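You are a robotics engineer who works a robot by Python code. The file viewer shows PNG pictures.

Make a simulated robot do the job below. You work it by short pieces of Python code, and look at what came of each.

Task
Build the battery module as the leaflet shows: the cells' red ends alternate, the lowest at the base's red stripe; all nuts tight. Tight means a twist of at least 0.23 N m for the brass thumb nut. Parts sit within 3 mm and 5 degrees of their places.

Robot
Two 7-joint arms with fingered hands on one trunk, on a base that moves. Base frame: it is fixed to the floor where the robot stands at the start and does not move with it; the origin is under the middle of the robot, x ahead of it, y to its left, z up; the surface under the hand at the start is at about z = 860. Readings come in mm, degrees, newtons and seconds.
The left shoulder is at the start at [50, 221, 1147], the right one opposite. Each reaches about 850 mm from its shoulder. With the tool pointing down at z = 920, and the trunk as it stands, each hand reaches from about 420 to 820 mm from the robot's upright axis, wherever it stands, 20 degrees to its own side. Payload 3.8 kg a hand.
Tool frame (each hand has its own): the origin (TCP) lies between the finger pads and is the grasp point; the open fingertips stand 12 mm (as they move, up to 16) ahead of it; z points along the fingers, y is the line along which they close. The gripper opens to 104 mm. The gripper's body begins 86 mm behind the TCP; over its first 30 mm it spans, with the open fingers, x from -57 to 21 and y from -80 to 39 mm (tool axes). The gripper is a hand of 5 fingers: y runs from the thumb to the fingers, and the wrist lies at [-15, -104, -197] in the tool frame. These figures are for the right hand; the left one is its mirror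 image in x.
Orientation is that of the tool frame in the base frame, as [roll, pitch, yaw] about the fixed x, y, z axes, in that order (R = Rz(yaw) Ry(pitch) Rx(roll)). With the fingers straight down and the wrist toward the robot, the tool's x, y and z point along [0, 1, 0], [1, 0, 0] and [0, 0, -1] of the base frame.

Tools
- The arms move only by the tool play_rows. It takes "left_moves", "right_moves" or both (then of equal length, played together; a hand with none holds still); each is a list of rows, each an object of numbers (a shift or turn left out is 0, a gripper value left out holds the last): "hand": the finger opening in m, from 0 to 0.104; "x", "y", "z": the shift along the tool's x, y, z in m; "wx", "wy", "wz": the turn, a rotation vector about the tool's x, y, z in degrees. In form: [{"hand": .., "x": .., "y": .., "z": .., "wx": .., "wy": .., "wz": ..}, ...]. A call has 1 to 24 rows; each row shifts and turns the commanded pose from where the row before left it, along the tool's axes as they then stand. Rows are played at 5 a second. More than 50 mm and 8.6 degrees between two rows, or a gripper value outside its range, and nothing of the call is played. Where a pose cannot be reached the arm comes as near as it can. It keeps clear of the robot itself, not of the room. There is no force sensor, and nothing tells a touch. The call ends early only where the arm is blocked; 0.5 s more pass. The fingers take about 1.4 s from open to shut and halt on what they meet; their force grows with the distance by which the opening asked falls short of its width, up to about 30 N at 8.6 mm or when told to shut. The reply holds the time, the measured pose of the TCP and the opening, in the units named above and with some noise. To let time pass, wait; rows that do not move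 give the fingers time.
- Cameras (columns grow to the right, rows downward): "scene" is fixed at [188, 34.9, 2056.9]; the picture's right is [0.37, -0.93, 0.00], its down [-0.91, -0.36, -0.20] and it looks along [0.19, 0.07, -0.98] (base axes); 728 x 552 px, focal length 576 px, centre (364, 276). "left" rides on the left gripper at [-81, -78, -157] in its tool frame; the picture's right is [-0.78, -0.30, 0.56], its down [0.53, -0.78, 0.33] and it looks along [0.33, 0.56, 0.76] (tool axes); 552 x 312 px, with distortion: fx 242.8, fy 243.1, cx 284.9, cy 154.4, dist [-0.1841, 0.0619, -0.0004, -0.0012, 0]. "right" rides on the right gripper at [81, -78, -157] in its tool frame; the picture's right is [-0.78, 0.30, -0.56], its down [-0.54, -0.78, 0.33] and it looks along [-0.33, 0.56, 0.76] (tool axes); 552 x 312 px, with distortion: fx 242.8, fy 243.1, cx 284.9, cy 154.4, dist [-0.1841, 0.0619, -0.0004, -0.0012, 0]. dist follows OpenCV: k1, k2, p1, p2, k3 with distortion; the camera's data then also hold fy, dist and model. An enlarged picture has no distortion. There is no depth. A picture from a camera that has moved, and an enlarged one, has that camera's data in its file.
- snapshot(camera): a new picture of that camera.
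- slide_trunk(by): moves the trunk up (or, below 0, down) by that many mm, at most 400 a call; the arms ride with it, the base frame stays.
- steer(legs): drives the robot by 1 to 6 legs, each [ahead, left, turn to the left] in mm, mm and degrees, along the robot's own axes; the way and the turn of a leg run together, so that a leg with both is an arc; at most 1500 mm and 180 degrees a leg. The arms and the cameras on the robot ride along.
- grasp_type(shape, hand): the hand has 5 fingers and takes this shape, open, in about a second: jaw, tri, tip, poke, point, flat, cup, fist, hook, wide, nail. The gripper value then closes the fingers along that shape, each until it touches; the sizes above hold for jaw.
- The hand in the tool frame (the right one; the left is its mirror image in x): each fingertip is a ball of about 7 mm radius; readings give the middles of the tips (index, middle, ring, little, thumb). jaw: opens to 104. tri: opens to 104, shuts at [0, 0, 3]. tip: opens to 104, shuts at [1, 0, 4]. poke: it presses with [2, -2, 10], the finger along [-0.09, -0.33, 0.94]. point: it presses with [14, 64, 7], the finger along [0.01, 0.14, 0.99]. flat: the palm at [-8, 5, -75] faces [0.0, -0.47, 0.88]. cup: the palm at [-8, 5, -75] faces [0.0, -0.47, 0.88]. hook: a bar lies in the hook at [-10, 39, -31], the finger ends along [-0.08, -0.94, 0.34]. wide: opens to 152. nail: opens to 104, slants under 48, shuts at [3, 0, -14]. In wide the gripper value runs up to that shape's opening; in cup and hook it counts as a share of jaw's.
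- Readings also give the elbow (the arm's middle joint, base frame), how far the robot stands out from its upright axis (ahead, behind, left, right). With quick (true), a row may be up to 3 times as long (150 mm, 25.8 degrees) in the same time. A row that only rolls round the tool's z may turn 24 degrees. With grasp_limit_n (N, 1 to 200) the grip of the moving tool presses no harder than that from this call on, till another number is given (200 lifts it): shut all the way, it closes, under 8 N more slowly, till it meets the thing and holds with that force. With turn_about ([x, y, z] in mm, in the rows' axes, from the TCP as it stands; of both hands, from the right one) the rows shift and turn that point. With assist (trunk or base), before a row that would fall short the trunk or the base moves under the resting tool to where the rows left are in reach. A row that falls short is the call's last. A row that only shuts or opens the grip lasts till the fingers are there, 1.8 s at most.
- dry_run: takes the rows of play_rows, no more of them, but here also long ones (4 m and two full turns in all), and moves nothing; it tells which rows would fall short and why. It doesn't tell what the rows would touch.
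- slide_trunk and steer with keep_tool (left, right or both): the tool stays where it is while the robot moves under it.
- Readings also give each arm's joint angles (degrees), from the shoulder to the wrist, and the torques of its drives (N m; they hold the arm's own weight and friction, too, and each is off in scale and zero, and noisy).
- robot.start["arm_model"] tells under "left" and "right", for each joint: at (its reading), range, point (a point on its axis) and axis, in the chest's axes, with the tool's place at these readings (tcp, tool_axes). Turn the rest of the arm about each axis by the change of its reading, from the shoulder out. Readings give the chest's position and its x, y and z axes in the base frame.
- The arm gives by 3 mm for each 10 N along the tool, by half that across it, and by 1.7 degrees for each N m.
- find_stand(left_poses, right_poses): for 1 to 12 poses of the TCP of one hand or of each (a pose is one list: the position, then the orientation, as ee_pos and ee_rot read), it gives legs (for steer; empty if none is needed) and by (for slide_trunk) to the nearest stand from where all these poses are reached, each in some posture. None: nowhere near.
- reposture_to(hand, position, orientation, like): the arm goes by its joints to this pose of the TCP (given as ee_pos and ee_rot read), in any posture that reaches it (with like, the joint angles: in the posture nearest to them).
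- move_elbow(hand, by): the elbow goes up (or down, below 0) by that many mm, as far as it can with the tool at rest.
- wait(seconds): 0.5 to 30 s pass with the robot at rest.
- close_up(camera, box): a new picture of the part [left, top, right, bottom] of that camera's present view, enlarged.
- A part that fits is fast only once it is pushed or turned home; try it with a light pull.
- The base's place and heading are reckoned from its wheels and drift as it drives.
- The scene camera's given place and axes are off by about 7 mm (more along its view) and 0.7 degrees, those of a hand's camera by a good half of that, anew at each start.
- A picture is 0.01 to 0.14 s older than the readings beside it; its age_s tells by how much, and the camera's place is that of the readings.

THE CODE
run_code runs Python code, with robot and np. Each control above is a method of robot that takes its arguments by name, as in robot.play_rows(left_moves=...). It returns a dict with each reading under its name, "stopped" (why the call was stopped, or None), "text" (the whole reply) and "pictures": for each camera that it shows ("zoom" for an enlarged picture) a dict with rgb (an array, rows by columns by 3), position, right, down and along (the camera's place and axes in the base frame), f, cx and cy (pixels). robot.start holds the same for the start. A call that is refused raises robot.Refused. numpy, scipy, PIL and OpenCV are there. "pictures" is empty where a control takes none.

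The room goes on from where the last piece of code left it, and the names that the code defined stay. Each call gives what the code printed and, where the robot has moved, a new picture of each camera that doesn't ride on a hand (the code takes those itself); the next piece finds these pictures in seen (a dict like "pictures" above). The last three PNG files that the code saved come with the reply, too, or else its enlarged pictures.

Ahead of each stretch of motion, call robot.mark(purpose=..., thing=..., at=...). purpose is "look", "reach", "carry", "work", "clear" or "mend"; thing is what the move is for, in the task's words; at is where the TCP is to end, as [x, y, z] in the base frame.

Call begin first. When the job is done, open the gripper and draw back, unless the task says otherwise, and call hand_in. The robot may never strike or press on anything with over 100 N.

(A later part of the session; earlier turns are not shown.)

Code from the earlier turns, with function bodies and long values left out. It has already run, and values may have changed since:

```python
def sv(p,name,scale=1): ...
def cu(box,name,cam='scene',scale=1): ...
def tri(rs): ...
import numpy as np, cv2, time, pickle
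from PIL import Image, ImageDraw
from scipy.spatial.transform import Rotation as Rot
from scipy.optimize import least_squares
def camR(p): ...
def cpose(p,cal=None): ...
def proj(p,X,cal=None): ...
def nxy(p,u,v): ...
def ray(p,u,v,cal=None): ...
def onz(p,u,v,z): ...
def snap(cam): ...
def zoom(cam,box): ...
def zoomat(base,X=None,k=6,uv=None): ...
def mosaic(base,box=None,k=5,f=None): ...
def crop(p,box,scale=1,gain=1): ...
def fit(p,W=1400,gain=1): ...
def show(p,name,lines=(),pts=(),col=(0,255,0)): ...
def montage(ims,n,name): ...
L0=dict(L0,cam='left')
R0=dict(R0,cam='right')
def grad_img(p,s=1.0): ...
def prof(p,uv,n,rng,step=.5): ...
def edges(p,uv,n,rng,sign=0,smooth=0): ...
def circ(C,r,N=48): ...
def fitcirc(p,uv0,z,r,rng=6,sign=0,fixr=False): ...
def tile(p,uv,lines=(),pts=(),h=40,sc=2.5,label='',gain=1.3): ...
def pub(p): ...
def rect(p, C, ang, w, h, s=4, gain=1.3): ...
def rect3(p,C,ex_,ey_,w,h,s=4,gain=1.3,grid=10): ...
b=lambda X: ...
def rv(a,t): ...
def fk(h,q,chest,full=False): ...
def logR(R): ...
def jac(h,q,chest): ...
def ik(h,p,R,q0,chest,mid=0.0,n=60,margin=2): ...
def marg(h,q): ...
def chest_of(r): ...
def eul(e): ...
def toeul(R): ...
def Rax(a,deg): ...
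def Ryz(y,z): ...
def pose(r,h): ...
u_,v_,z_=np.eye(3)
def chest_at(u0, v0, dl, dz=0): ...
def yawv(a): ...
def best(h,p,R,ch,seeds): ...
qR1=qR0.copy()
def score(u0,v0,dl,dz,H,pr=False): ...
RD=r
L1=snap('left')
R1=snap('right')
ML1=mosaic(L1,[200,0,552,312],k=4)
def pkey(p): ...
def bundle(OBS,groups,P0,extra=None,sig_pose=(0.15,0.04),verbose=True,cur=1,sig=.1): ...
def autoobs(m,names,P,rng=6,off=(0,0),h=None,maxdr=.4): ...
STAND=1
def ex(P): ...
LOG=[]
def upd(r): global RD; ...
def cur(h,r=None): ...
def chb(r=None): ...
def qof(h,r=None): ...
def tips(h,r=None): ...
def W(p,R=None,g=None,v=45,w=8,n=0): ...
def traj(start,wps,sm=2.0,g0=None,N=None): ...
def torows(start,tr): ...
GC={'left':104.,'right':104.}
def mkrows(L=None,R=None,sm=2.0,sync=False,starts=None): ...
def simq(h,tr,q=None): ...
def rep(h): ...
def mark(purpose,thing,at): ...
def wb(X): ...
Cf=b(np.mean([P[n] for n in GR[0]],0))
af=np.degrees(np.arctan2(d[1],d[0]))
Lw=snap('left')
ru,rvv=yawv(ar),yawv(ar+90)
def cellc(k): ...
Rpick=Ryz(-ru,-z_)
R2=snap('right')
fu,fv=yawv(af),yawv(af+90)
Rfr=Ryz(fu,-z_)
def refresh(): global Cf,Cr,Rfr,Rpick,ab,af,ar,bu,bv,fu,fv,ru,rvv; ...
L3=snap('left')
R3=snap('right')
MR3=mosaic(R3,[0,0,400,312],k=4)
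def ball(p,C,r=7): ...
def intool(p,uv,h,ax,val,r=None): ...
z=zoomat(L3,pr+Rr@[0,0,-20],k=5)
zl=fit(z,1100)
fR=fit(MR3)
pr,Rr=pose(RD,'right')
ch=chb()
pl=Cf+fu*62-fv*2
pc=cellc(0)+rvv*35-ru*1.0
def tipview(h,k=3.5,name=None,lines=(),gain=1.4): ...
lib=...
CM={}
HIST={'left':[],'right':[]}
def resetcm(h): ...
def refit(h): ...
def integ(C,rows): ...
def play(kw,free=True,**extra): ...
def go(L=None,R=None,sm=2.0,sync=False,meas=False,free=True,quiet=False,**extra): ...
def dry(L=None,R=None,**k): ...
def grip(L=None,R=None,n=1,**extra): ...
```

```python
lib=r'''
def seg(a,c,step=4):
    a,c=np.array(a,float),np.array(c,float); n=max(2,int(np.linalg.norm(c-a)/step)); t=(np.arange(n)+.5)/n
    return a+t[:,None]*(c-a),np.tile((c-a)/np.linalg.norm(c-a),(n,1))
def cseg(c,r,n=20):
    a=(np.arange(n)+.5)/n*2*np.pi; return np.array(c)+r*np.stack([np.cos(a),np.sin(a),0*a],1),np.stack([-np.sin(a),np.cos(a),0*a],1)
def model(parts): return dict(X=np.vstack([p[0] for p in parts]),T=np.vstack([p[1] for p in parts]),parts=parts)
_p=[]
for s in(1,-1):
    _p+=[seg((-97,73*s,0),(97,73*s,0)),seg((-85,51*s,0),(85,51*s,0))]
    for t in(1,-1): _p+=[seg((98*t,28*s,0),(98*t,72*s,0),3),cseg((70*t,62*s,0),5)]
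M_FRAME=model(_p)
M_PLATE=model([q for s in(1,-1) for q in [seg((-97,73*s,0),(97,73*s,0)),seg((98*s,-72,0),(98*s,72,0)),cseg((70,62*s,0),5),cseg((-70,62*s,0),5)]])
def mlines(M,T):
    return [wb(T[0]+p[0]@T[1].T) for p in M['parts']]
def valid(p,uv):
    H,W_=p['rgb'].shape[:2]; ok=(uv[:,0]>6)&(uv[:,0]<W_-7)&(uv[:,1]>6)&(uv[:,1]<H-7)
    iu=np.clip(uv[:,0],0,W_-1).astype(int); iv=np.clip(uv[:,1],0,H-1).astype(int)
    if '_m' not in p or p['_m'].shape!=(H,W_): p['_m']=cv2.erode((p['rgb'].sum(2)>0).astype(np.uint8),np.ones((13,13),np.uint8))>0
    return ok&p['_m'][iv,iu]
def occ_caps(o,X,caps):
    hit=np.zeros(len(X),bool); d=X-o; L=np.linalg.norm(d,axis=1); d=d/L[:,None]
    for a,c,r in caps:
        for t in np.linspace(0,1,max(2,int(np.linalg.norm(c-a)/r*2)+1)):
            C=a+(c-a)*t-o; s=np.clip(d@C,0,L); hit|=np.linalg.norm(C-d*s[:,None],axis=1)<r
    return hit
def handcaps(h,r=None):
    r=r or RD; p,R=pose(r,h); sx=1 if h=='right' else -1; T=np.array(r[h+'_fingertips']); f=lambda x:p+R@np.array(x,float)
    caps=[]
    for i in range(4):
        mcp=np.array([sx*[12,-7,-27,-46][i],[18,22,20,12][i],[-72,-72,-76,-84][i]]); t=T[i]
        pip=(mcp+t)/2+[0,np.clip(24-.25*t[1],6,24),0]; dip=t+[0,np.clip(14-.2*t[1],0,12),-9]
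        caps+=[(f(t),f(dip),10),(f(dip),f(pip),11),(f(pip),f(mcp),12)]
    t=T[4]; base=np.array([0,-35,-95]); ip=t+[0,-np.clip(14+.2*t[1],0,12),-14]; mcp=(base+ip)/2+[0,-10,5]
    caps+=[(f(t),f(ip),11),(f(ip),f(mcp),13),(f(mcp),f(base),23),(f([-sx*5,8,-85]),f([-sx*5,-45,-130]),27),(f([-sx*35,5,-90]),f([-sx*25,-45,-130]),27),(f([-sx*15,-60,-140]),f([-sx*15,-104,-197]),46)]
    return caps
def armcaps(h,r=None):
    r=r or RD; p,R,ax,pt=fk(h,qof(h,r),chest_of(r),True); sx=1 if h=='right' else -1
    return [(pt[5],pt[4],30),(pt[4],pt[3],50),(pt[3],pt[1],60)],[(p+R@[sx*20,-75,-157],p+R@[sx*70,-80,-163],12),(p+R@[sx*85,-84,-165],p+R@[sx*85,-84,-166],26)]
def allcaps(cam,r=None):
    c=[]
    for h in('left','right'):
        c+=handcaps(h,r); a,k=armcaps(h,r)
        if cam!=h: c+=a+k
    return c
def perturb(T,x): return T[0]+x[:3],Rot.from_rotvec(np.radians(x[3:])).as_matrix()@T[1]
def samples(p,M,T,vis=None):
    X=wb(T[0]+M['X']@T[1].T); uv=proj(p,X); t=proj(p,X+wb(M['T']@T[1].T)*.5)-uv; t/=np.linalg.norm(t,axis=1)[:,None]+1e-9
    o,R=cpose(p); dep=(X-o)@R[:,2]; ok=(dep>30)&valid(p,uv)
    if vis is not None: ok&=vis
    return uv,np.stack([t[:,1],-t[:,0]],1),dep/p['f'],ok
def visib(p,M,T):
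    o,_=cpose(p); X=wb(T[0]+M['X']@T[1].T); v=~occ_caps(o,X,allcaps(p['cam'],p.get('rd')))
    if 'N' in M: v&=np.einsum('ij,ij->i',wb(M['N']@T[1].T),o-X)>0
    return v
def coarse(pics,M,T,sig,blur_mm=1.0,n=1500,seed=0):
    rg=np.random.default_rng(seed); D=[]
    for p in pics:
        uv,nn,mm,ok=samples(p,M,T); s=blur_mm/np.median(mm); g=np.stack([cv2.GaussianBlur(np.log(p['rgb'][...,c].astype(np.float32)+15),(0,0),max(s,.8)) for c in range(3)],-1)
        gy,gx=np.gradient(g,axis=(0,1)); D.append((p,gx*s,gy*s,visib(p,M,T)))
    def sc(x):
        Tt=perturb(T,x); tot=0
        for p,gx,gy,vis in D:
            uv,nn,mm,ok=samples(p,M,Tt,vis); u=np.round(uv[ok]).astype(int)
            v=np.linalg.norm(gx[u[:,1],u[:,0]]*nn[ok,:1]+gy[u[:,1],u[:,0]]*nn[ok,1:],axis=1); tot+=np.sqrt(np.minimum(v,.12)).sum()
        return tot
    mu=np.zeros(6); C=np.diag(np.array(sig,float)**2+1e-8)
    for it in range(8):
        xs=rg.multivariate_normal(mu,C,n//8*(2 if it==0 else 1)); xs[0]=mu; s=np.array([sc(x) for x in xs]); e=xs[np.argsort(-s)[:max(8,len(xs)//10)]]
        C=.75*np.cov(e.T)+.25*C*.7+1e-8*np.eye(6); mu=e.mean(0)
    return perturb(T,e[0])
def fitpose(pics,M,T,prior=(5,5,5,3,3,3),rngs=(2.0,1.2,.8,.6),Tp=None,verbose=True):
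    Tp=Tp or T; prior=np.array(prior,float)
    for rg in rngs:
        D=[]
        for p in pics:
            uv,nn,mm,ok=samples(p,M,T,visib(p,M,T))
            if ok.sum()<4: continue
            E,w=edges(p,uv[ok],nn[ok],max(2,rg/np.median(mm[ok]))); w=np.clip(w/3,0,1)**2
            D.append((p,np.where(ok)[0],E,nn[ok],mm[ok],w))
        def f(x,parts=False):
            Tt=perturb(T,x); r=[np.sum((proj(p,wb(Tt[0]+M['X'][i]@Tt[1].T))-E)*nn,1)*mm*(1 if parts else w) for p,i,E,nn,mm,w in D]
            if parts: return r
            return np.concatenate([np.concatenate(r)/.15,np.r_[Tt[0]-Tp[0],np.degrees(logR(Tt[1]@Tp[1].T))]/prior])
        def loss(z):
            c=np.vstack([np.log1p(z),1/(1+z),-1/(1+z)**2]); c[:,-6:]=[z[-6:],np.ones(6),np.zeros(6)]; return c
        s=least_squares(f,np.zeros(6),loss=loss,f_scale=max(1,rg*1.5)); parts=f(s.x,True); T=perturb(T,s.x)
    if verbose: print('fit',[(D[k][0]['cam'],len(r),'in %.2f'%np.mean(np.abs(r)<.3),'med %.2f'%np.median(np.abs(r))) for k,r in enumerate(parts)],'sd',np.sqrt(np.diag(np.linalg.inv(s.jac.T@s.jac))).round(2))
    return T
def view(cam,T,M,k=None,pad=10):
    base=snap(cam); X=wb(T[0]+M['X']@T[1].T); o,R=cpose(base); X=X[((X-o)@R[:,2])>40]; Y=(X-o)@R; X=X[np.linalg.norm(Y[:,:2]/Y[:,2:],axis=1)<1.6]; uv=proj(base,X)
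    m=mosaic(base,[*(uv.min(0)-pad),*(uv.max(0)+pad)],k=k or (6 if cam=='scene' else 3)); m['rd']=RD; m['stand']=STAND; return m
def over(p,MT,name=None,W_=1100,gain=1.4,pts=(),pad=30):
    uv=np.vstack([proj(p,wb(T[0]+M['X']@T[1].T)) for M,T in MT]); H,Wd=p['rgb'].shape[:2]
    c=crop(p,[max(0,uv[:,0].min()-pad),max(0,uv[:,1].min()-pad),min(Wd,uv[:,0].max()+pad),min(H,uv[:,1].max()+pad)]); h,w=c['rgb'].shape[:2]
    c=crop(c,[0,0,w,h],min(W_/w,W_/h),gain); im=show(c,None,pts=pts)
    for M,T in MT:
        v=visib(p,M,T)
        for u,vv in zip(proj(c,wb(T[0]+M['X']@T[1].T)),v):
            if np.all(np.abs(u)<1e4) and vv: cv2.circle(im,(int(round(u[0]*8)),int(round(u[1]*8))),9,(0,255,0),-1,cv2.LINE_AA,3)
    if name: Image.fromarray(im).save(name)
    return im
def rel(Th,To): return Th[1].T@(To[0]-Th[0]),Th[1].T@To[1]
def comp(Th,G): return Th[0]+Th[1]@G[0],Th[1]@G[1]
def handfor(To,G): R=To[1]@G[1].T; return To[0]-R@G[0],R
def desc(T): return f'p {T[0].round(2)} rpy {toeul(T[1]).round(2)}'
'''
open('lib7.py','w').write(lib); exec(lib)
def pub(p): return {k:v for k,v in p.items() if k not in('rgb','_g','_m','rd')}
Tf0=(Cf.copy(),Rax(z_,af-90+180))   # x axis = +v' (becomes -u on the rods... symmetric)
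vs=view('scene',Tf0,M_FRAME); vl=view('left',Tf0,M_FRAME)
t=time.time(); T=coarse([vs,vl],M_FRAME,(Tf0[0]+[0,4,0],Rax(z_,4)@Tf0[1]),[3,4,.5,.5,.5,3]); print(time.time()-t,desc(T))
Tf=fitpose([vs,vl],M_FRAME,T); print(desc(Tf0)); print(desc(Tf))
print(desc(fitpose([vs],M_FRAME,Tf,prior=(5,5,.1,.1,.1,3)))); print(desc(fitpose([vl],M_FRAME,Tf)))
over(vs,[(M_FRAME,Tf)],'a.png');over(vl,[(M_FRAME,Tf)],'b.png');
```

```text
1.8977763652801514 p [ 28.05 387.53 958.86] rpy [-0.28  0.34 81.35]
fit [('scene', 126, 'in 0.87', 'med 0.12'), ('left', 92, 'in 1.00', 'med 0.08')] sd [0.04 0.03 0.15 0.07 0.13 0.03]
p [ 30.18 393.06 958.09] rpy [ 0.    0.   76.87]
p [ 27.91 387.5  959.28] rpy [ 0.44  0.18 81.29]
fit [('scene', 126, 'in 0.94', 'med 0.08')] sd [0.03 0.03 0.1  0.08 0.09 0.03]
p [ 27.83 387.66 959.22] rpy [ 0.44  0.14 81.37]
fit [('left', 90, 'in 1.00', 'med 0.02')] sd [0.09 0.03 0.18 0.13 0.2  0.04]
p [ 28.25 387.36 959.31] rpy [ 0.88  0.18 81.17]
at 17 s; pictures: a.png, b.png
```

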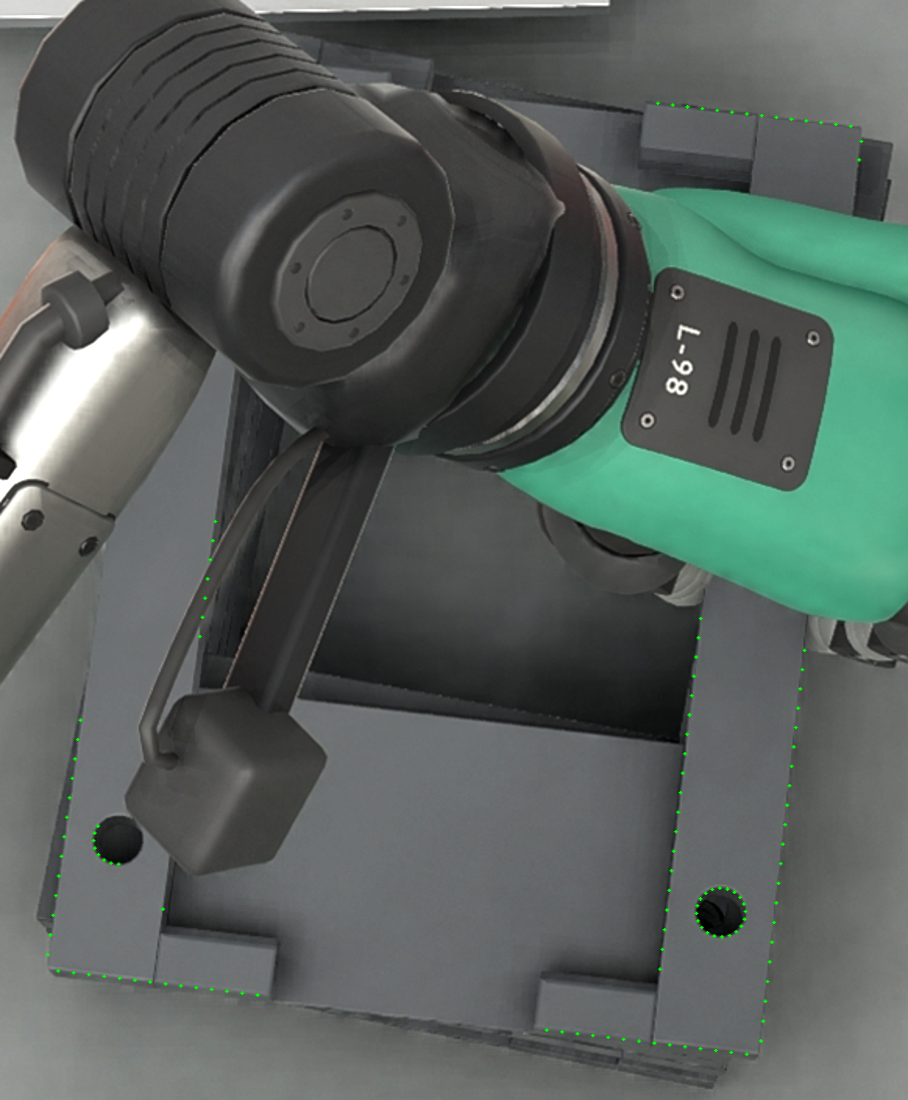

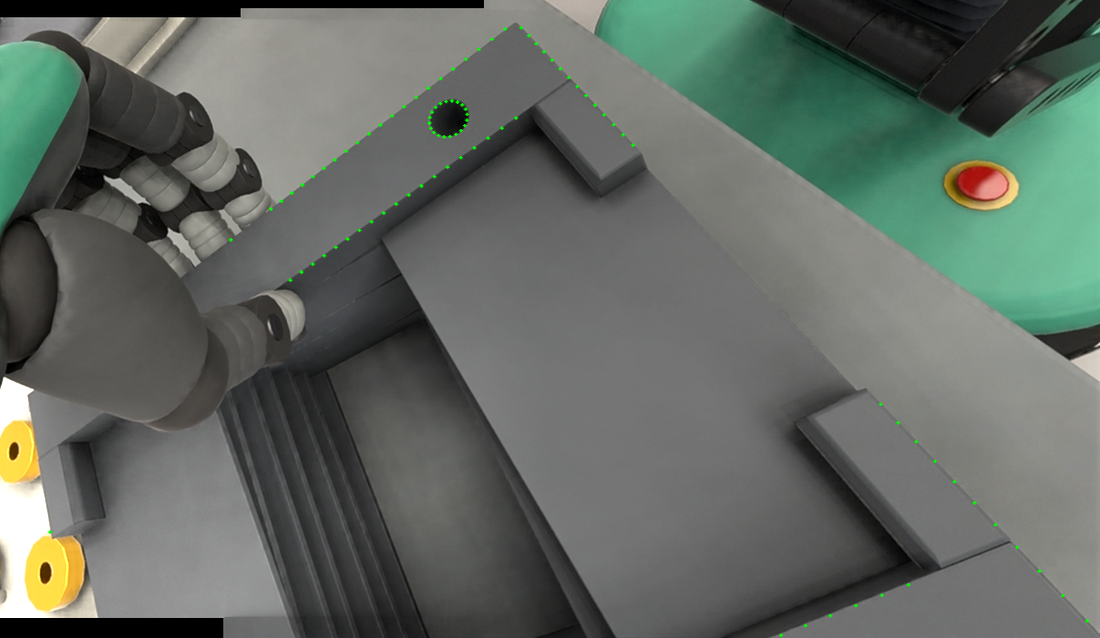

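```python
Gf=rel(cur('left'),Tf); print('G0',Gf[0],np.degrees(logR(Gf[1]@Rax([1,1,0],180).T)) if 0 else toeul(Gf[1]))
mark('carry','first frame',CM['left'][0]+[0,0,35])
r=go([W(CM['left'][0]+[0,0,6],v=6),W(CM['left'][0]+[0,0,35],v=16)])
print(RD['left_fingertips'])
def measure(M,T,cams,sig=(2,2,3,2,2,1),prior=(5,5,5,3,3,3),name='a.png',n=1000,k=None):
    V=[view(c,T,M,k=k) for c in cams]
    if sig is not None: T=coarse(V,M,T,sig,n=n)
    T=fitpose(V,M,T,prior); print(desc(T))
    if name: montage([over(v,[(M,T)],W_=700) for v in V],2,name)
    return T,V
Tf,V=measure(M_FRAME,comp(cur('left'),Gf),['scene','left'])
Gf=rel(cur('left'),Tf); print('G',Gf[0],toeul(Gf[1]))
```

```text
G0 [ -7.5  -62.73  -1.31] [-179.64   -0.49   -4.57]
left rows 5 t 18.7 at [ 91.7 379.8 994.6] err [ 1.1  -0.47  1.9 ] [-0.05 -0.19 -0.1 ] m-c [ 0.5 -0.2  0.9] g 11.8 q [49, 31, -42, 92, 85, -90, -58]
[[-13.0, 10.6, 3.6], [9.7, 12.3, 2.7], [27.0, 13.1, 0.4], [43.4, 10.2, -11.8], [-2.4, -18.7, 3.4]]
fit [('scene', 122, 'in 0.62', 'med 0.25'), ('left', 126, 'in 0.66', 'med 0.17')] sd [0.09 0.07 0.31 0.22 0.36 0.07]
p [ 38.19 383.85 992.15] rpy [-5.59 -0.08 81.22]
G [ -8.41 -53.05   2.41] [174.44  -0.22  -4.5 ]
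at 19 s; pictures: scene, a.png
```

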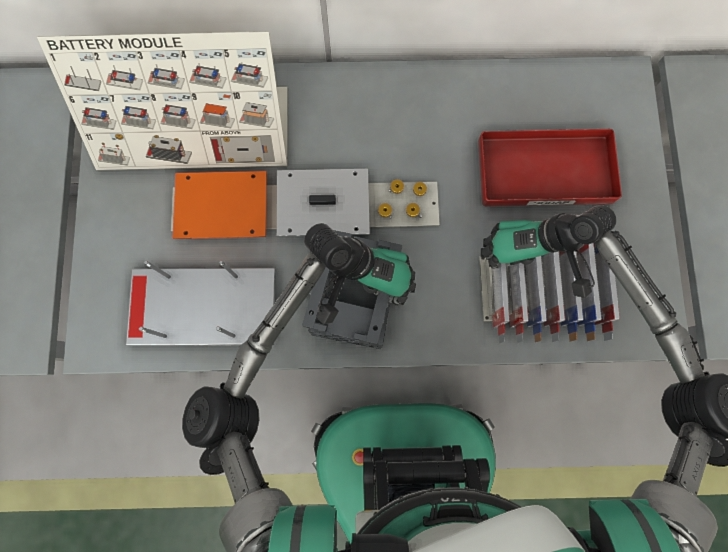

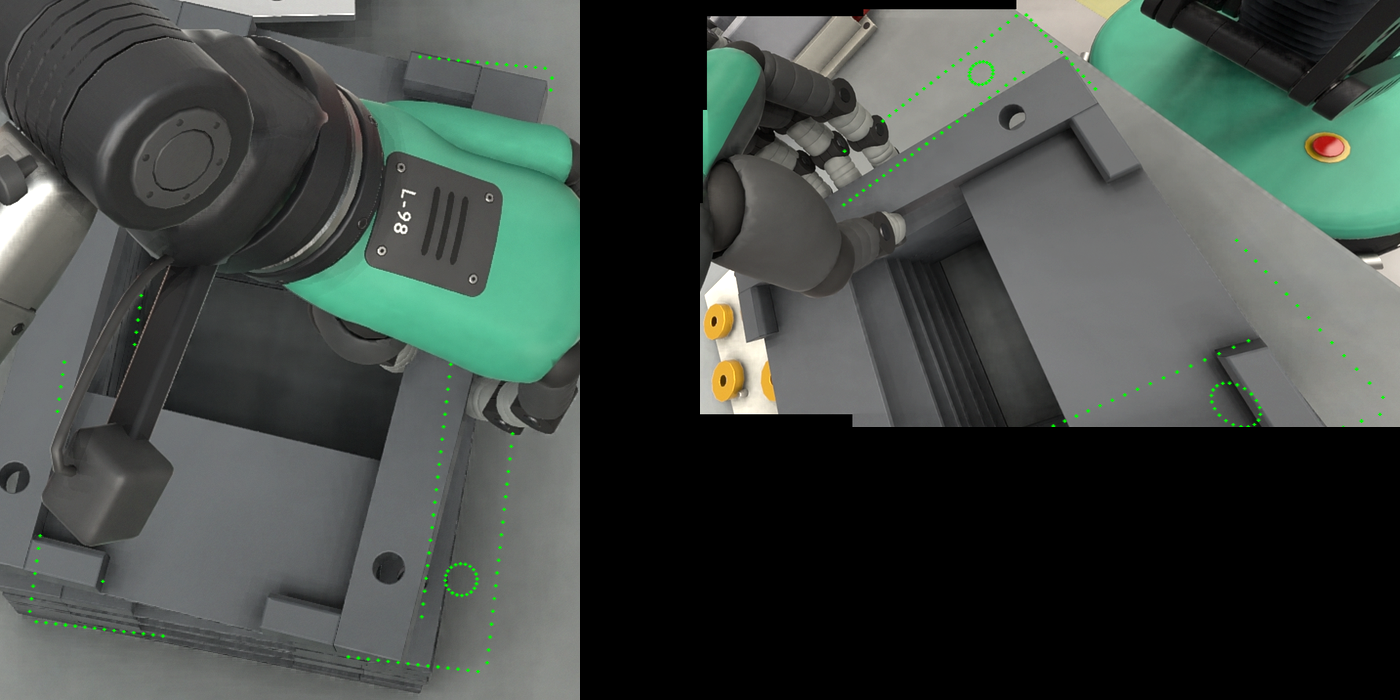

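```python
T0=comp(cur('left'),rel(cur('left',LOG[-2]),(np.array([27.91,387.5,959.28]),eul([.44,.18,81.29]))))
T0=(T0[0]+[-5,4,-2],Rax(z_,-3)@T0[1])
Tf,V=measure(M_FRAME,T0,['scene','left'],sig=(3,3,3,2,2,2),n=3000)
Gf=rel(cur('left'),Tf); print('G',Gf[0],toeul(Gf[1]))
tipview('left',name='b.png',k=4);
bs=snap('right'); z=zoomat(bs,wb(cur('left')[0]),k=3); show(fit(z,1100,1.6),'c.png');
```

```text
fit [('scene', 131, 'in 0.97', 'med 0.09'), ('left', 80, 'in 0.82', 'med 0.07')] sd [0.04 0.03 0.13 0.09 0.12 0.03]
p [ 26.36 394.18 987.44] rpy [-5.22  1.95 73.71]
G [ -1.1  -66.93   7.15] [174.77  -2.25   3.01]
at 19 s; pictures: a.png, b.png, c.png
```

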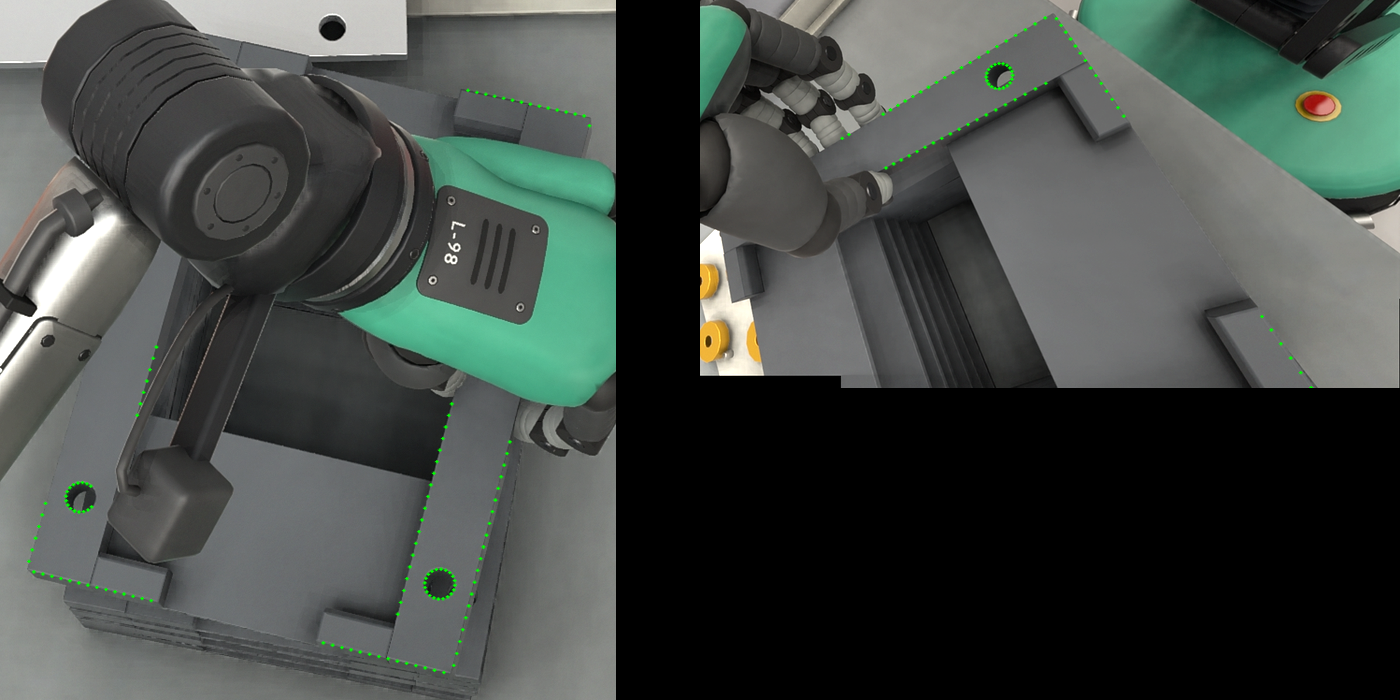

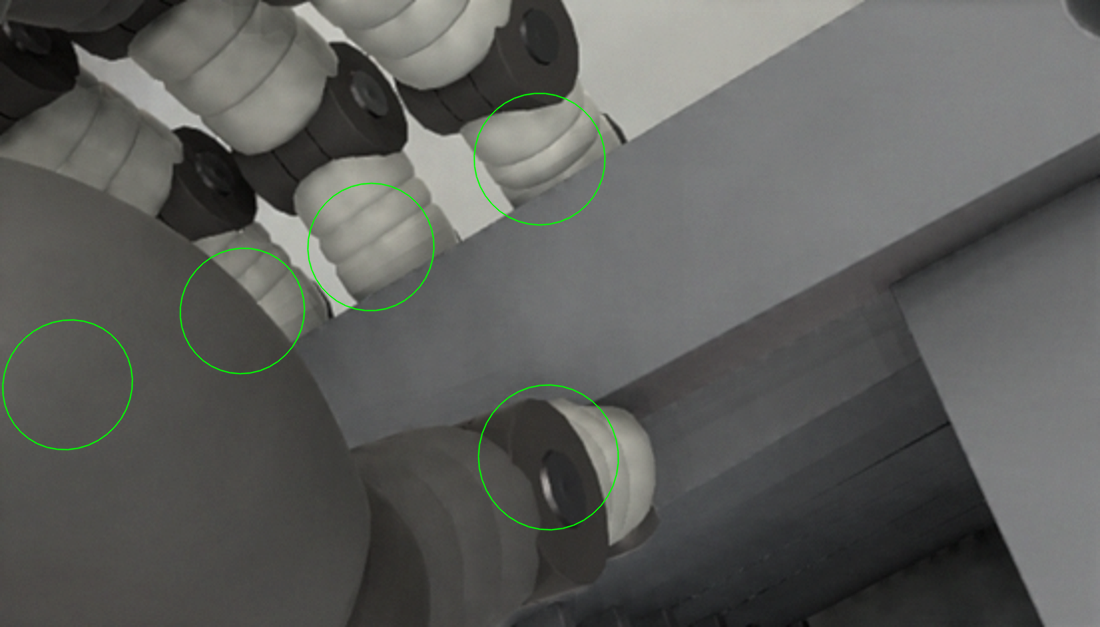

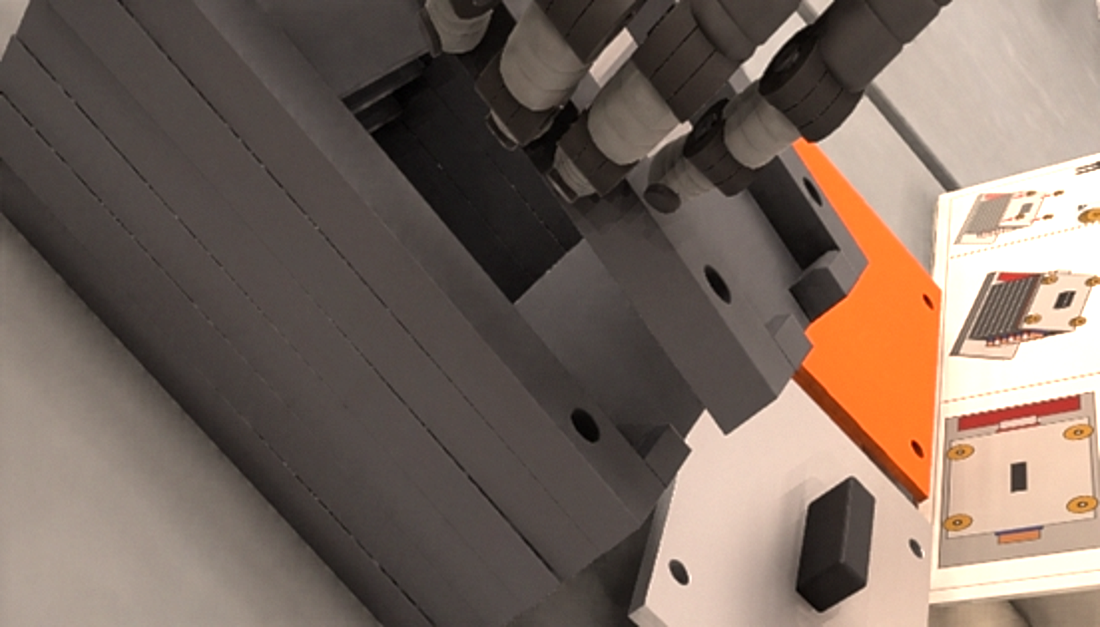

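```python
Th=handfor((Cf+[0,0,0.3],Rax(z_,af+90)),Gf); print(desc(Th),Th[1])
mark('mend','first frame',Th[0])
r=go([W(Th[0]+[0,0,14],Th[1],v=12,w=3),W(Th[0],v=6)])
r=grip(32)
# new grip pose: pitched 5 deg (thumb higher), rolled 5 deg (ring finger deeper)
def railgrip(Tf_,depth=7.0,dx=-1.0):
    x,y=Tf_[1][:,0],-Tf_[1][:,1]      # x along the rail (+v'), y toward the gripped rail
    R=Rax(x,-5 if np.cross(x,y)[2]>0 else 5)@Ryz(y,-z_)
    if R[2,1]>0: pass
    R=Ryz(y,-z_)@Rax([1,0,0],RGX)@Rax([0,1,0],RGY)
    c=Tf_[0]+y*62+x*dx-z_*depth
    return c-R@np.array([0,0,3.3]),R
for RGX,RGY in[(5,-5),(-5,-5)]:
    p,R=railgrip((Cf,Rax(z_,af+90))); print(RGX,RGY,p,(p+np.array([[-6,18,3.5],[11,18,4.2],[27,18,.3],[43,18,-12],[0,-18,2.7]])@R.T)[:,2]-958.1)
Tf,V=measure(M_FRAME,(Cf,Rax(z_,af+90)),['scene','left'],sig=(3,3,.5,.5,.5,2),n=2000)
```

```text
p [ 96.58 382.01 959.6 ] rpy [-174.89   -2.51   79.66] [[ 0.18  0.98 -0.08]
 [ 0.98 -0.17  0.06]
 [ 0.04 -0.09 -1.  ]]
left rows 7 t 20.5 at [ 97.8 380.8 958.5] err [ 1.24 -1.17 -1.1 ] [-0.16 -0.29 -0.26] m-c [ 0.7 -0.7 -0.5] g 13.0 q [47, 31, -46, 94, 78, -86, -56]
left t 21.9 g 33.6 tips [[-5.8, 23.4, 4.0], [10.8, 22.8, 3.5], [26.3, 24.6, 0.2], [41.7, 25.5, -12.0], [0.3, -24.8, 1.9]] at [ 97.9 381.3 959.2]
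5 -5 [ 90.68 378.21 954.37] [ -8.25 -10.42  -7.94   2.88  -4.84]
-5 -5 [ 90.12 378.34 954.37] [-5.11 -7.29 -4.8   6.01 -7.98]
fit [('scene', 133, 'in 0.56', 'med 0.24'), ('left', 102, 'in 0.55', 'med 0.26')] sd [0.1  0.11 1.19 0.35 0.96 0.09]
p [ 38.19 387.34 962.67] rpy [-0.68 -4.14 74.75]
at 22 s; pictures: scene, a.png
```

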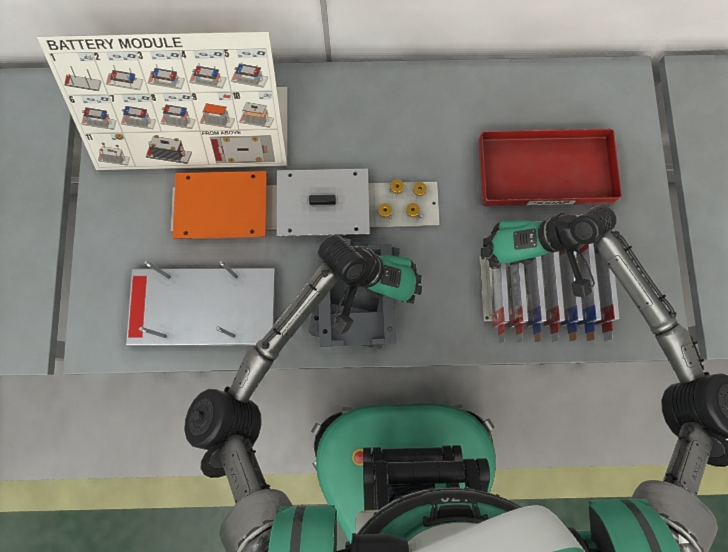

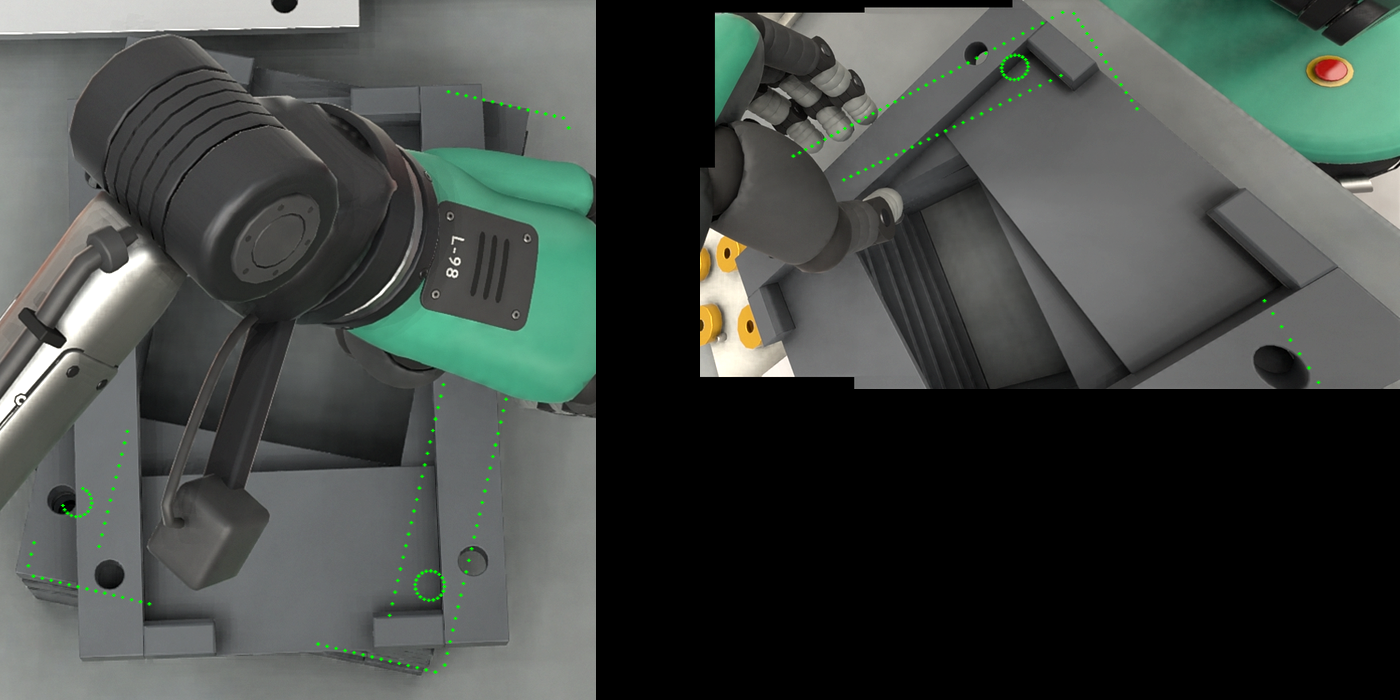

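```python
g=Cf+fu*62
T0=(g+Rax(z_,12)@(Cf-g),Rax(z_,af+90+12))
Tf,V=measure(M_FRAME,T0,['scene','left'],sig=(4,4,.3,.3,.3,2),n=3000)
print(rel(cur('left'),Tf)[0],toeul(rel(cur('left'),Tf)[1]))
for r_ in LOG[-6:]: print(r_['t'],r_['left_gripper_width'],r_['left_fingertips'],r_['right_gripper_width'],r_['right_fingertips'],r_['left_joint torques'])
```

```text
fit [('scene', 144, 'in 0.65', 'med 0.19'), ('left', 125, 'in 0.78', 'med 0.10')] sd [0.03 0.03 0.12 0.07 0.11 0.02]
p [ 32.46 380.49 957.04] rpy [-1.77  0.03 90.4 ]
[-12.93 -63.82   7.18] [173.79  -3.43 -10.73]
13.9 42.9 [[-5.8, 28.4, 3.1], [10.6, 29.1, 4.1], [28.0, 29.8, -0.2], [41.9, 31.4, -11.6], [0.5, -30.6, 3.0]] 23.8 [[6.5, 18.8, 3.4], [-10.4, 18.2, 4.2], [-27.4, 20.2, -0.5], [-42.7, 21.7, -12.5], [-0.3, -20.2, 2.9]] [15.22, 2.09, 6.38, 3.65, 0.51, 0.46, 0.01]
15.6 37.0 [[-6.4, 24.2, 4.4], [11.1, 25.1, 4.2], [27.3, 25.2, 0.3], [42.9, 28.2, -12.1], [0.8, -24.8, 2.5]] 17.7 [[5.7, 15.6, 3.0], [-10.5, 16.1, 3.6], [-28.4, 16.0, -0.4], [-41.9, 18.2, -11.3], [0.3, -15.8, 3.3]] [15.52, 0.58, 5.5, 3.58, 0.64, 0.38, 0.02]
17.3 13.6 [[-7.5, 15.4, 3.5], [10.6, 13.4, 4.2], [27.0, 13.1, 0.4], [43.4, 10.2, -11.8], [-2.3, -15.5, 1.5]] 3.4 [[5.0, 8.4, 3.9], [-10.8, 8.5, 3.1], [-27.5, 7.9, 0.2], [-43.1, 4.5, -12.0], [-0.3, -12.5, 3.7]] [14.14, 1.27, 6.12, 3.78, 0.53, 0.26, -0.01]
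18.7 11.8 [[-13.0, 10.6, 3.6], [9.7, 12.3, 2.7], [27.0, 13.1, 0.4], [43.4, 10.2, -11.8], [-2.4, -18.7, 3.4]] 3.4 [[5.0, 8.4, 3.9], [-10.8, 8.5, 3.1], [-27.5, 7.9, 0.2], [-43.3, 4.2, -12.2], [-0.3, -12.5, 3.7]] [16.51, 1.99, 6.32, 3.86, 0.68, 0.46, 0.04]
20.5 13.0 [[-2.2, 14.1, 4.1], [11.6, 13.0, 3.2], [25.6, 10.6, -0.4], [43.4, 10.2, -11.8], [-2.1, -17.0, 2.5]] 3.4 [[5.0, 8.4, 3.9], [-10.8, 8.5, 3.1], [-27.5, 7.9, 0.2], [-43.3, 4.2, -12.2], [-0.3, -12.5, 3.7]] [16.05, 0.73, 6.64, 3.76, 0.44, 0.4, 0.0]
21.9 33.6 [[-5.8, 23.4, 4.0], [10.8, 22.8, 3.5], [26.3, 24.6, 0.2], [41.7, 25.5, -12.0], [0.3, -24.8, 1.9]] 3.1 [[5.9, 8.3, 4.9], [-10.8, 8.5, 3.1], [-27.5, 7.9, 0.2], [-43.3, 4.2, -12.2], [-0.3, -12.5, 3.7]] [15.15, 0.58, 5.88, 3.66, 0.46, 0.46, -0.01]
at 22 s; pictures: a.png
```

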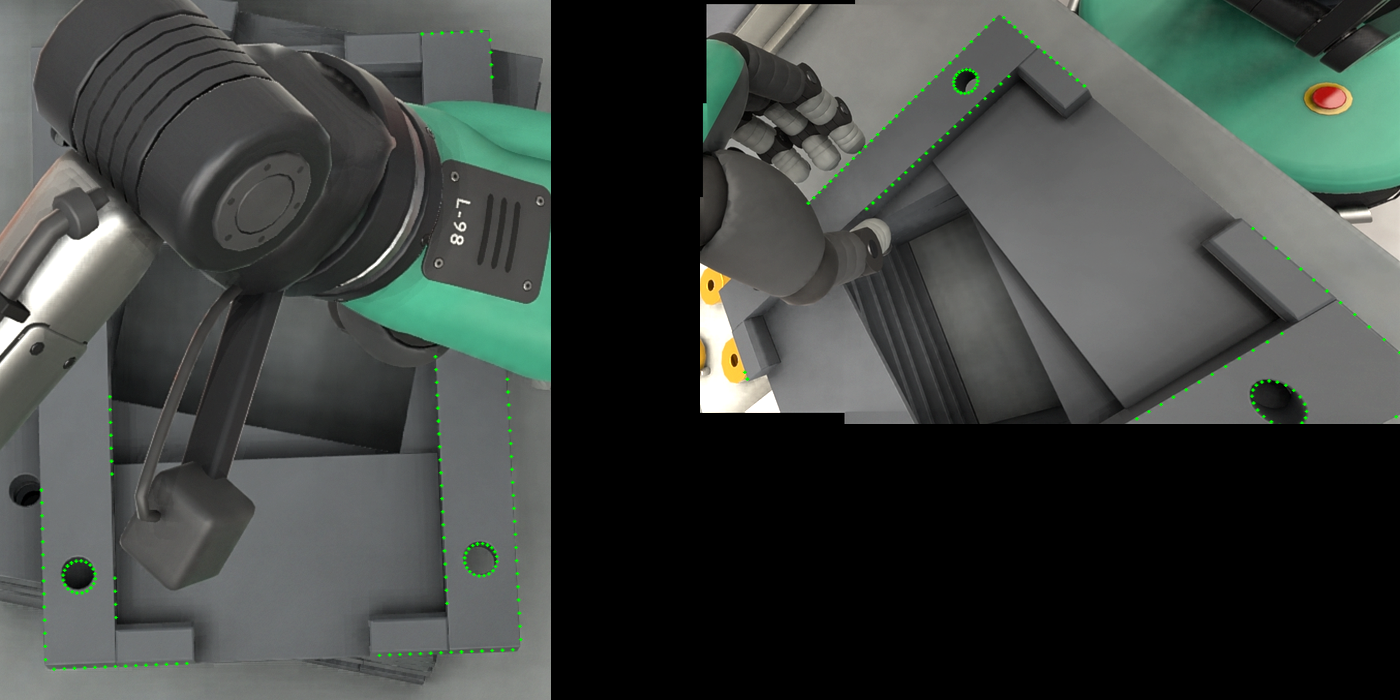

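```python
Tf=fitpose(V,M_FRAME,(np.array([32.5,380.5,958.1]),Rax(z_,90.4)),prior=(5,5,.2,.1,.1,3)); print(desc(Tf))
rw=LOG[1]; print(rw['t'],rw['left_fingertips'])
# earlier wide picture: same camera pose as ML1
import types
fw=dict(pub(ML1)); 
im=Image.open('a.png')
print([k for k in globals() if isinstance(globals()[k],dict) and 'rgb' in globals()[k]])
```

```text
fit [('scene', 142, 'in 0.67', 'med 0.16'), ('left', 122, 'in 0.89', 'med 0.09')] sd [0.04 0.03 0.11 0.07 0.08 0.03]
p [ 32.57 380.74 958.94] rpy [-0.06  0.22 90.26]
5.2 [[-5.8, 83.0, -13.4], [11.1, 80.1, -10.8], [28.5, 81.0, -14.5], [45.2, 74.3, -34.6], [-1.0, -83.0, -15.2]]
['L0', 'R0', 'S0', 'z', 'MS0', 'ML0', 'MR0', 'cR', 'cS', 'cB', 'L1', 'R1', 'S1', 'ML1', 'MR1', 'MS1', 'f', 'Lw', 'R2', 'MR2', 'L3', 'R3', 'ML3', 'MR3', 'base', 'zl', 'fR', 'vs', 'vl', 'bs']
at 22 s; pictures: none, as the robot has not moved
```

```python
print(desc(fitpose([V[0]],M_FRAME,(Tf[0]*[1,1,0]+[0,0,958.1],Rax(z_,90.3)),prior=(5,5,.2,.1,.1,3)))); print(desc(fitpose([V[1]],M_FRAME,Tf)))
c=crop(Lw,[230,200,350,312],8,1.5); show(c,'a.png',[ball(c,t) for t in wb(tips('left',LOG[1]))]); cW=c
o,R_=cpose(V[1]); print(V[1]['position'], pose(RD,'left')[0]+pose(RD,'left')[1]@[-81,-78,-157])
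for m_,r_ in((L3,LOG[3]),(L1,LOG[0]),(V[1],RD)):
    p_,R_=pose(r_,'left'); print((m_['position']-p_)@R_, np.degrees(logR(R_.T@camR(m_))))
```

```text
fit [('scene', 142, 'in 0.86', 'med 0.07')] sd [0.03 0.03 0.18 0.09 0.1  0.02]
p [ 32.43 381.29 958.08] rpy [ 0.02  0.07 90.32]
fit [('left', 124, 'in 1.00', 'med 0.03')] sd [0.06 0.03 0.11 0.05 0.16 0.02]
p [ 33.5  380.56 958.18] rpy [ 0.55 -0.   90.28]
[ 288.1  103.5 1117.8] [ 289.39  102.85 1118.71]
[ -80.26  -78.93 -157.14] [ -38.68  -38.42 -143.71]
[ -79.9   -78.89 -156.12] [ -38.56  -38.44 -143.64]
[ -82.16  -78.84 -156.06] [ -38.7   -38.58 -143.57]
at 22 s; pictures: a.png
```

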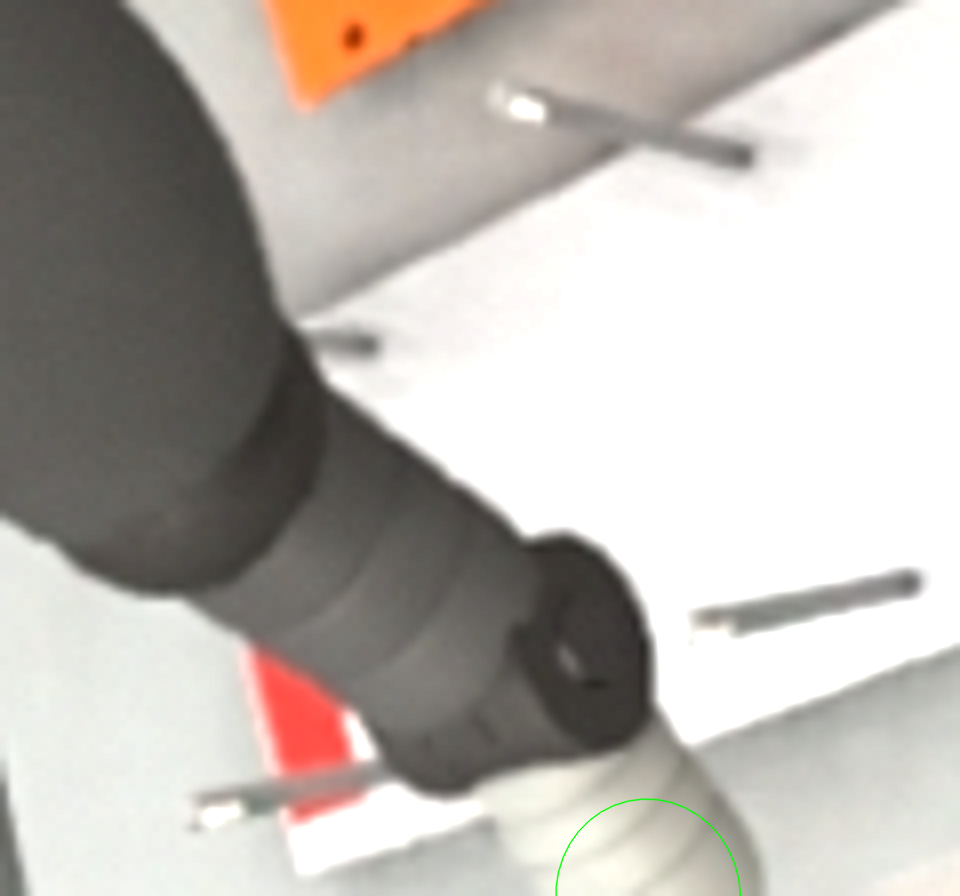

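```python
print(intool(cW,(585,655),'left',0,-10.3,LOG[1]))
f1=fit(ML1); print('jaw104 thumb cap',intool(f1,(364,882),'left',0,-8.8,LOG[0]),'idx DIP',intool(f1,(260,490),'left',0,-14.5,LOG[0]),'PIP',intool(f1,(218,478),'left',0,-16,LOG[0]))
for h,L_ in(('left',[(L0,robot.start),(L1,LOG[0]),(L3,LOG[3]),(vl,LOG[5]),(V[1],RD)]),('right',[(R0,robot.start),(R1,LOG[0]),(R2,LOG[2]),(R3,LOG[3]),(bs,LOG[6])])):
    for m_,r_ in L_:
        p_,R_=pose(r_,h); pf,Rf=fk(h,qof(h,r_),chest_of(r_))
        print(h,r_['t'],(m_['position']-p_)@R_, np.degrees(logR(R_.T@camR(m_))),'| fk',(m_['position']-pf)@Rf, np.degrees(logR(Rf.T@camR(m_))))
```

```text
[-10.3  -66.09 -28.43]
jaw104 thumb cap [ -8.8  -54.06 -15.27] idx DIP [-14.5   52.96  -8.49] PIP [-16.    43.49 -32.51]
left 0.0 [ -80.03  -78.37 -155.5 ] [ -38.55  -38.33 -143.54] | fk [ -80.27  -77.95 -155.44] [ -38.53  -38.36 -143.6 ]
left 4.3 [ -79.9   -78.89 -156.12] [ -38.56  -38.44 -143.64] | fk [ -78.05  -77.47 -157.21] [ -38.46  -38.61 -143.58]
left 13.9 [ -80.26  -78.93 -157.14] [ -38.68  -38.42 -143.71] | fk [ -82.04  -80.99 -156.89] [ -38.45  -38.5  -143.75]
left 17.3 [ -81.66  -78.56 -157.29] [ -38.53  -38.41 -143.6 ] | fk [ -82.22  -80.16 -157.78] [ -38.63  -38.37 -143.58]
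left 21.9 [ -82.16  -78.84 -156.06] [ -38.7   -38.58 -143.57] | fk [ -82.82  -79.53 -155.99] [ -38.74  -38.6  -143.5 ]
right 0.0 [  80.37  -78.57 -155.22] [-38.67  38.52 143.61] | fk [  80.77  -78.27 -155.85] [-38.48  38.5  143.71]
right 4.3 [  80.8   -78.87 -156.47] [-38.57  38.43 143.67] | fk [  82.53  -77.87 -157.07] [-38.58  38.46 143.58]
right 10.0 [  81.79  -78.71 -156.48] [-38.6   38.49 143.68] | fk [  81.31  -77.93 -155.91] [-38.62  38.46 143.65]
right 13.9 [  82.03  -78.22 -154.89] [-38.7   38.7  143.74] | fk [  82.09  -76.9  -157.15] [-38.64  38.42 143.68]
right 18.7 [  82.34  -78.06 -158.21] [-38.6   38.4  143.61] | fk [  82.76  -76.46 -158.72] [-38.76  38.36 143.63]
at 22 s; pictures: none, as the robot has not moved
```

```python
lib=r'''
MOUNT={'left':(np.array([-81.0,-78.4,-156.5]),Rot.from_rotvec(np.radians([-38.6,-38.45,-143.62])).as_matrix()),'right':(np.array([81.0,-78.4,-156.5]),Rot.from_rotvec(np.radians([-38.6,38.45,143.62])).as_matrix())}
SN={}
def upd(r):
    global RD
    if 'left_ee_pos' in r:
        RD={k:v for k,v in r.items() if k!='pictures'}
        for h in('left','right'):
            s=snap(h); SN[h]=s; R=camR(s)@MOUNT[h][1].T; RD[h+'_cam']=(np.array(s['position'])-R@MOUNT[h][0],R)
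        LOG.append(RD)
    return r
def pose(r,h):
    if h+'_cam' in r: return r[h+'_cam'][0].copy(),r[h+'_cam'][1].copy()
    return np.array(r[h+'_ee_pos']),eul(r[h+'_ee_rot'])
def fitpose(pics,M,T,prior=(5,5,5,3,3,3),rngs=(2.0,1.2,.8,.6),Tp=None,verbose=True,nuis=(.35,.06)):
    Tp=Tp or T; prior=np.array(prior,float); nz=[i for i,p in enumerate(pics) if p['cam']!='scene' and len(pics)>1]; dk=np.zeros((len(pics),6)); ns=np.repeat(nuis,3)
    for rg in rngs:
        D=[]
        for j,p in enumerate(pics):
            Tj=perturb(T,dk[j]); uv,nn,mm,ok=samples(p,M,Tj,visib(p,M,T))
            if ok.sum()<4: continue
            E,w=edges(p,uv[ok],nn[ok],max(2,rg/np.median(mm[ok]))); w=np.clip(w/3,0,1)**2
            D.append((j,p,np.where(ok)[0],E,nn[ok],mm[ok],w))
        npri=6+6*len(nz)
        def f(x,parts=False):
            Tt=perturb(T,x[:6]); r=[]
            for j,p,i,E,nn,mm,w in D:
                Tj=perturb(Tt,x[6+6*nz.index(j):][:6]) if j in nz else Tt
                r.append(np.sum((proj(p,wb(Tj[0]+M['X'][i]@Tj[1].T))-E)*nn,1)*mm*(1 if parts else w))
            if parts: return r
            return np.concatenate([np.concatenate(r)/.2,np.r_[Tt[0]-Tp[0],np.degrees(logR(Tt[1]@Tp[1].T))]/prior,x[6:]/np.tile(ns,len(nz))])
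        def loss(z):
            c=np.vstack([np.log1p(z),1/(1+z),-1/(1+z)**2]); c[0,-npri:]=z[-npri:]; c[1,-npri:]=1; c[2,-npri:]=0; return c
        s=least_squares(f,np.r_[np.zeros(6),dk[nz].ravel()],loss=loss,f_scale=max(.7,rg)); parts=f(s.x,True); T=perturb(T,s.x[:6]); dk[nz]=s.x[6:].reshape(-1,6)
    global FITQ; FITQ=[np.mean(np.abs(r)<.3) for r in parts]
    if verbose: print('fit',[(D[k][1]['cam'],len(r),'in %.2f'%np.mean(np.abs(r)<.3)) for k,r in enumerate(parts)],'sd',np.sqrt(np.diag(np.linalg.inv(s.jac.T@s.jac)))[:6].round(2),'dk',dk[nz].round(2).tolist())
    return T
'''
open('lib8.py','w').write(lib); exec(lib)
upd(RD); resetcm('left'); resetcm('right')
Tf=fitpose(V,M_FRAME,(np.array([32.5,381,958.1]),Rax(z_,90.3)),prior=(5,5,.2,.1,.1,3)); print(desc(Tf))
RGX,RGY=3,-4
p,R=railgrip(Tf,depth=7.0); print(p,(p+np.array([[-6,18,3.5],[11,18,4.2],[27,18,.3],[43,18,-12],[0,-18,2.7]])@R.T)[:,2]-958.1)
mark('mend','first frame',p)
r=go([W(p+[0,0,3],R,v=5,w=5),W(p,v=4)])
r=grip(0,grasp_limit_n=20)
Tf,V=measure(M_FRAME,Tf,['scene','left'],sig=(3,4,.5,.5,.5,4),n=3000); Gf=rel(cur('left'),Tf); print('G',Gf[0],toeul(Gf[1]))
```

```text
fit [('scene', 142, 'in 0.86'), ('left', 124, 'in 1.00')] sd [0.04 0.04 0.17 0.06 0.09 0.03] dk [[0.87, -0.74, -0.14, 0.01, 0.02, -0.01]]
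p [ 32.45 381.29 958.07] rpy [ 0.06  0.03 90.32]
[ 94.63 380.86 954.3 ] [-7.81 -9.69 -6.92  4.21 -5.55]
left rows 6 t 23.2 at [ 92.1 381.6 953.9] err [-2.56  0.74 -0.37] [-0.06  0.04  0.31] m-c [-1.2  0.4 -0.2] g 33.9 q [46, 31, -44, 92, 78, -85, -46]
left t 24.7 g 15.7 tips [[-7.1, 14.3, 4.1], [10.8, 15.4, 3.1], [27.8, 16.3, -0.4], [43.1, 13.4, -12.4], [-0.7, -15.8, 2.7]] at [ 92.5 382.2 954.9]
fit [('scene', 155, 'in 0.92'), ('left', 91, 'in 0.99')] sd [0.04 0.05 0.35 0.18 0.21 0.03] dk [[0.06, -0.66, 0.14, 0.0, 0.01, -0.03]]
p [ 30.25 378.81 958.92] rpy [ 0.58  0.16 92.3 ]
G [ -2.94 -62.41  -0.52] [177.42   3.68  -1.79]
at 25 s; pictures: scene, a.png
```

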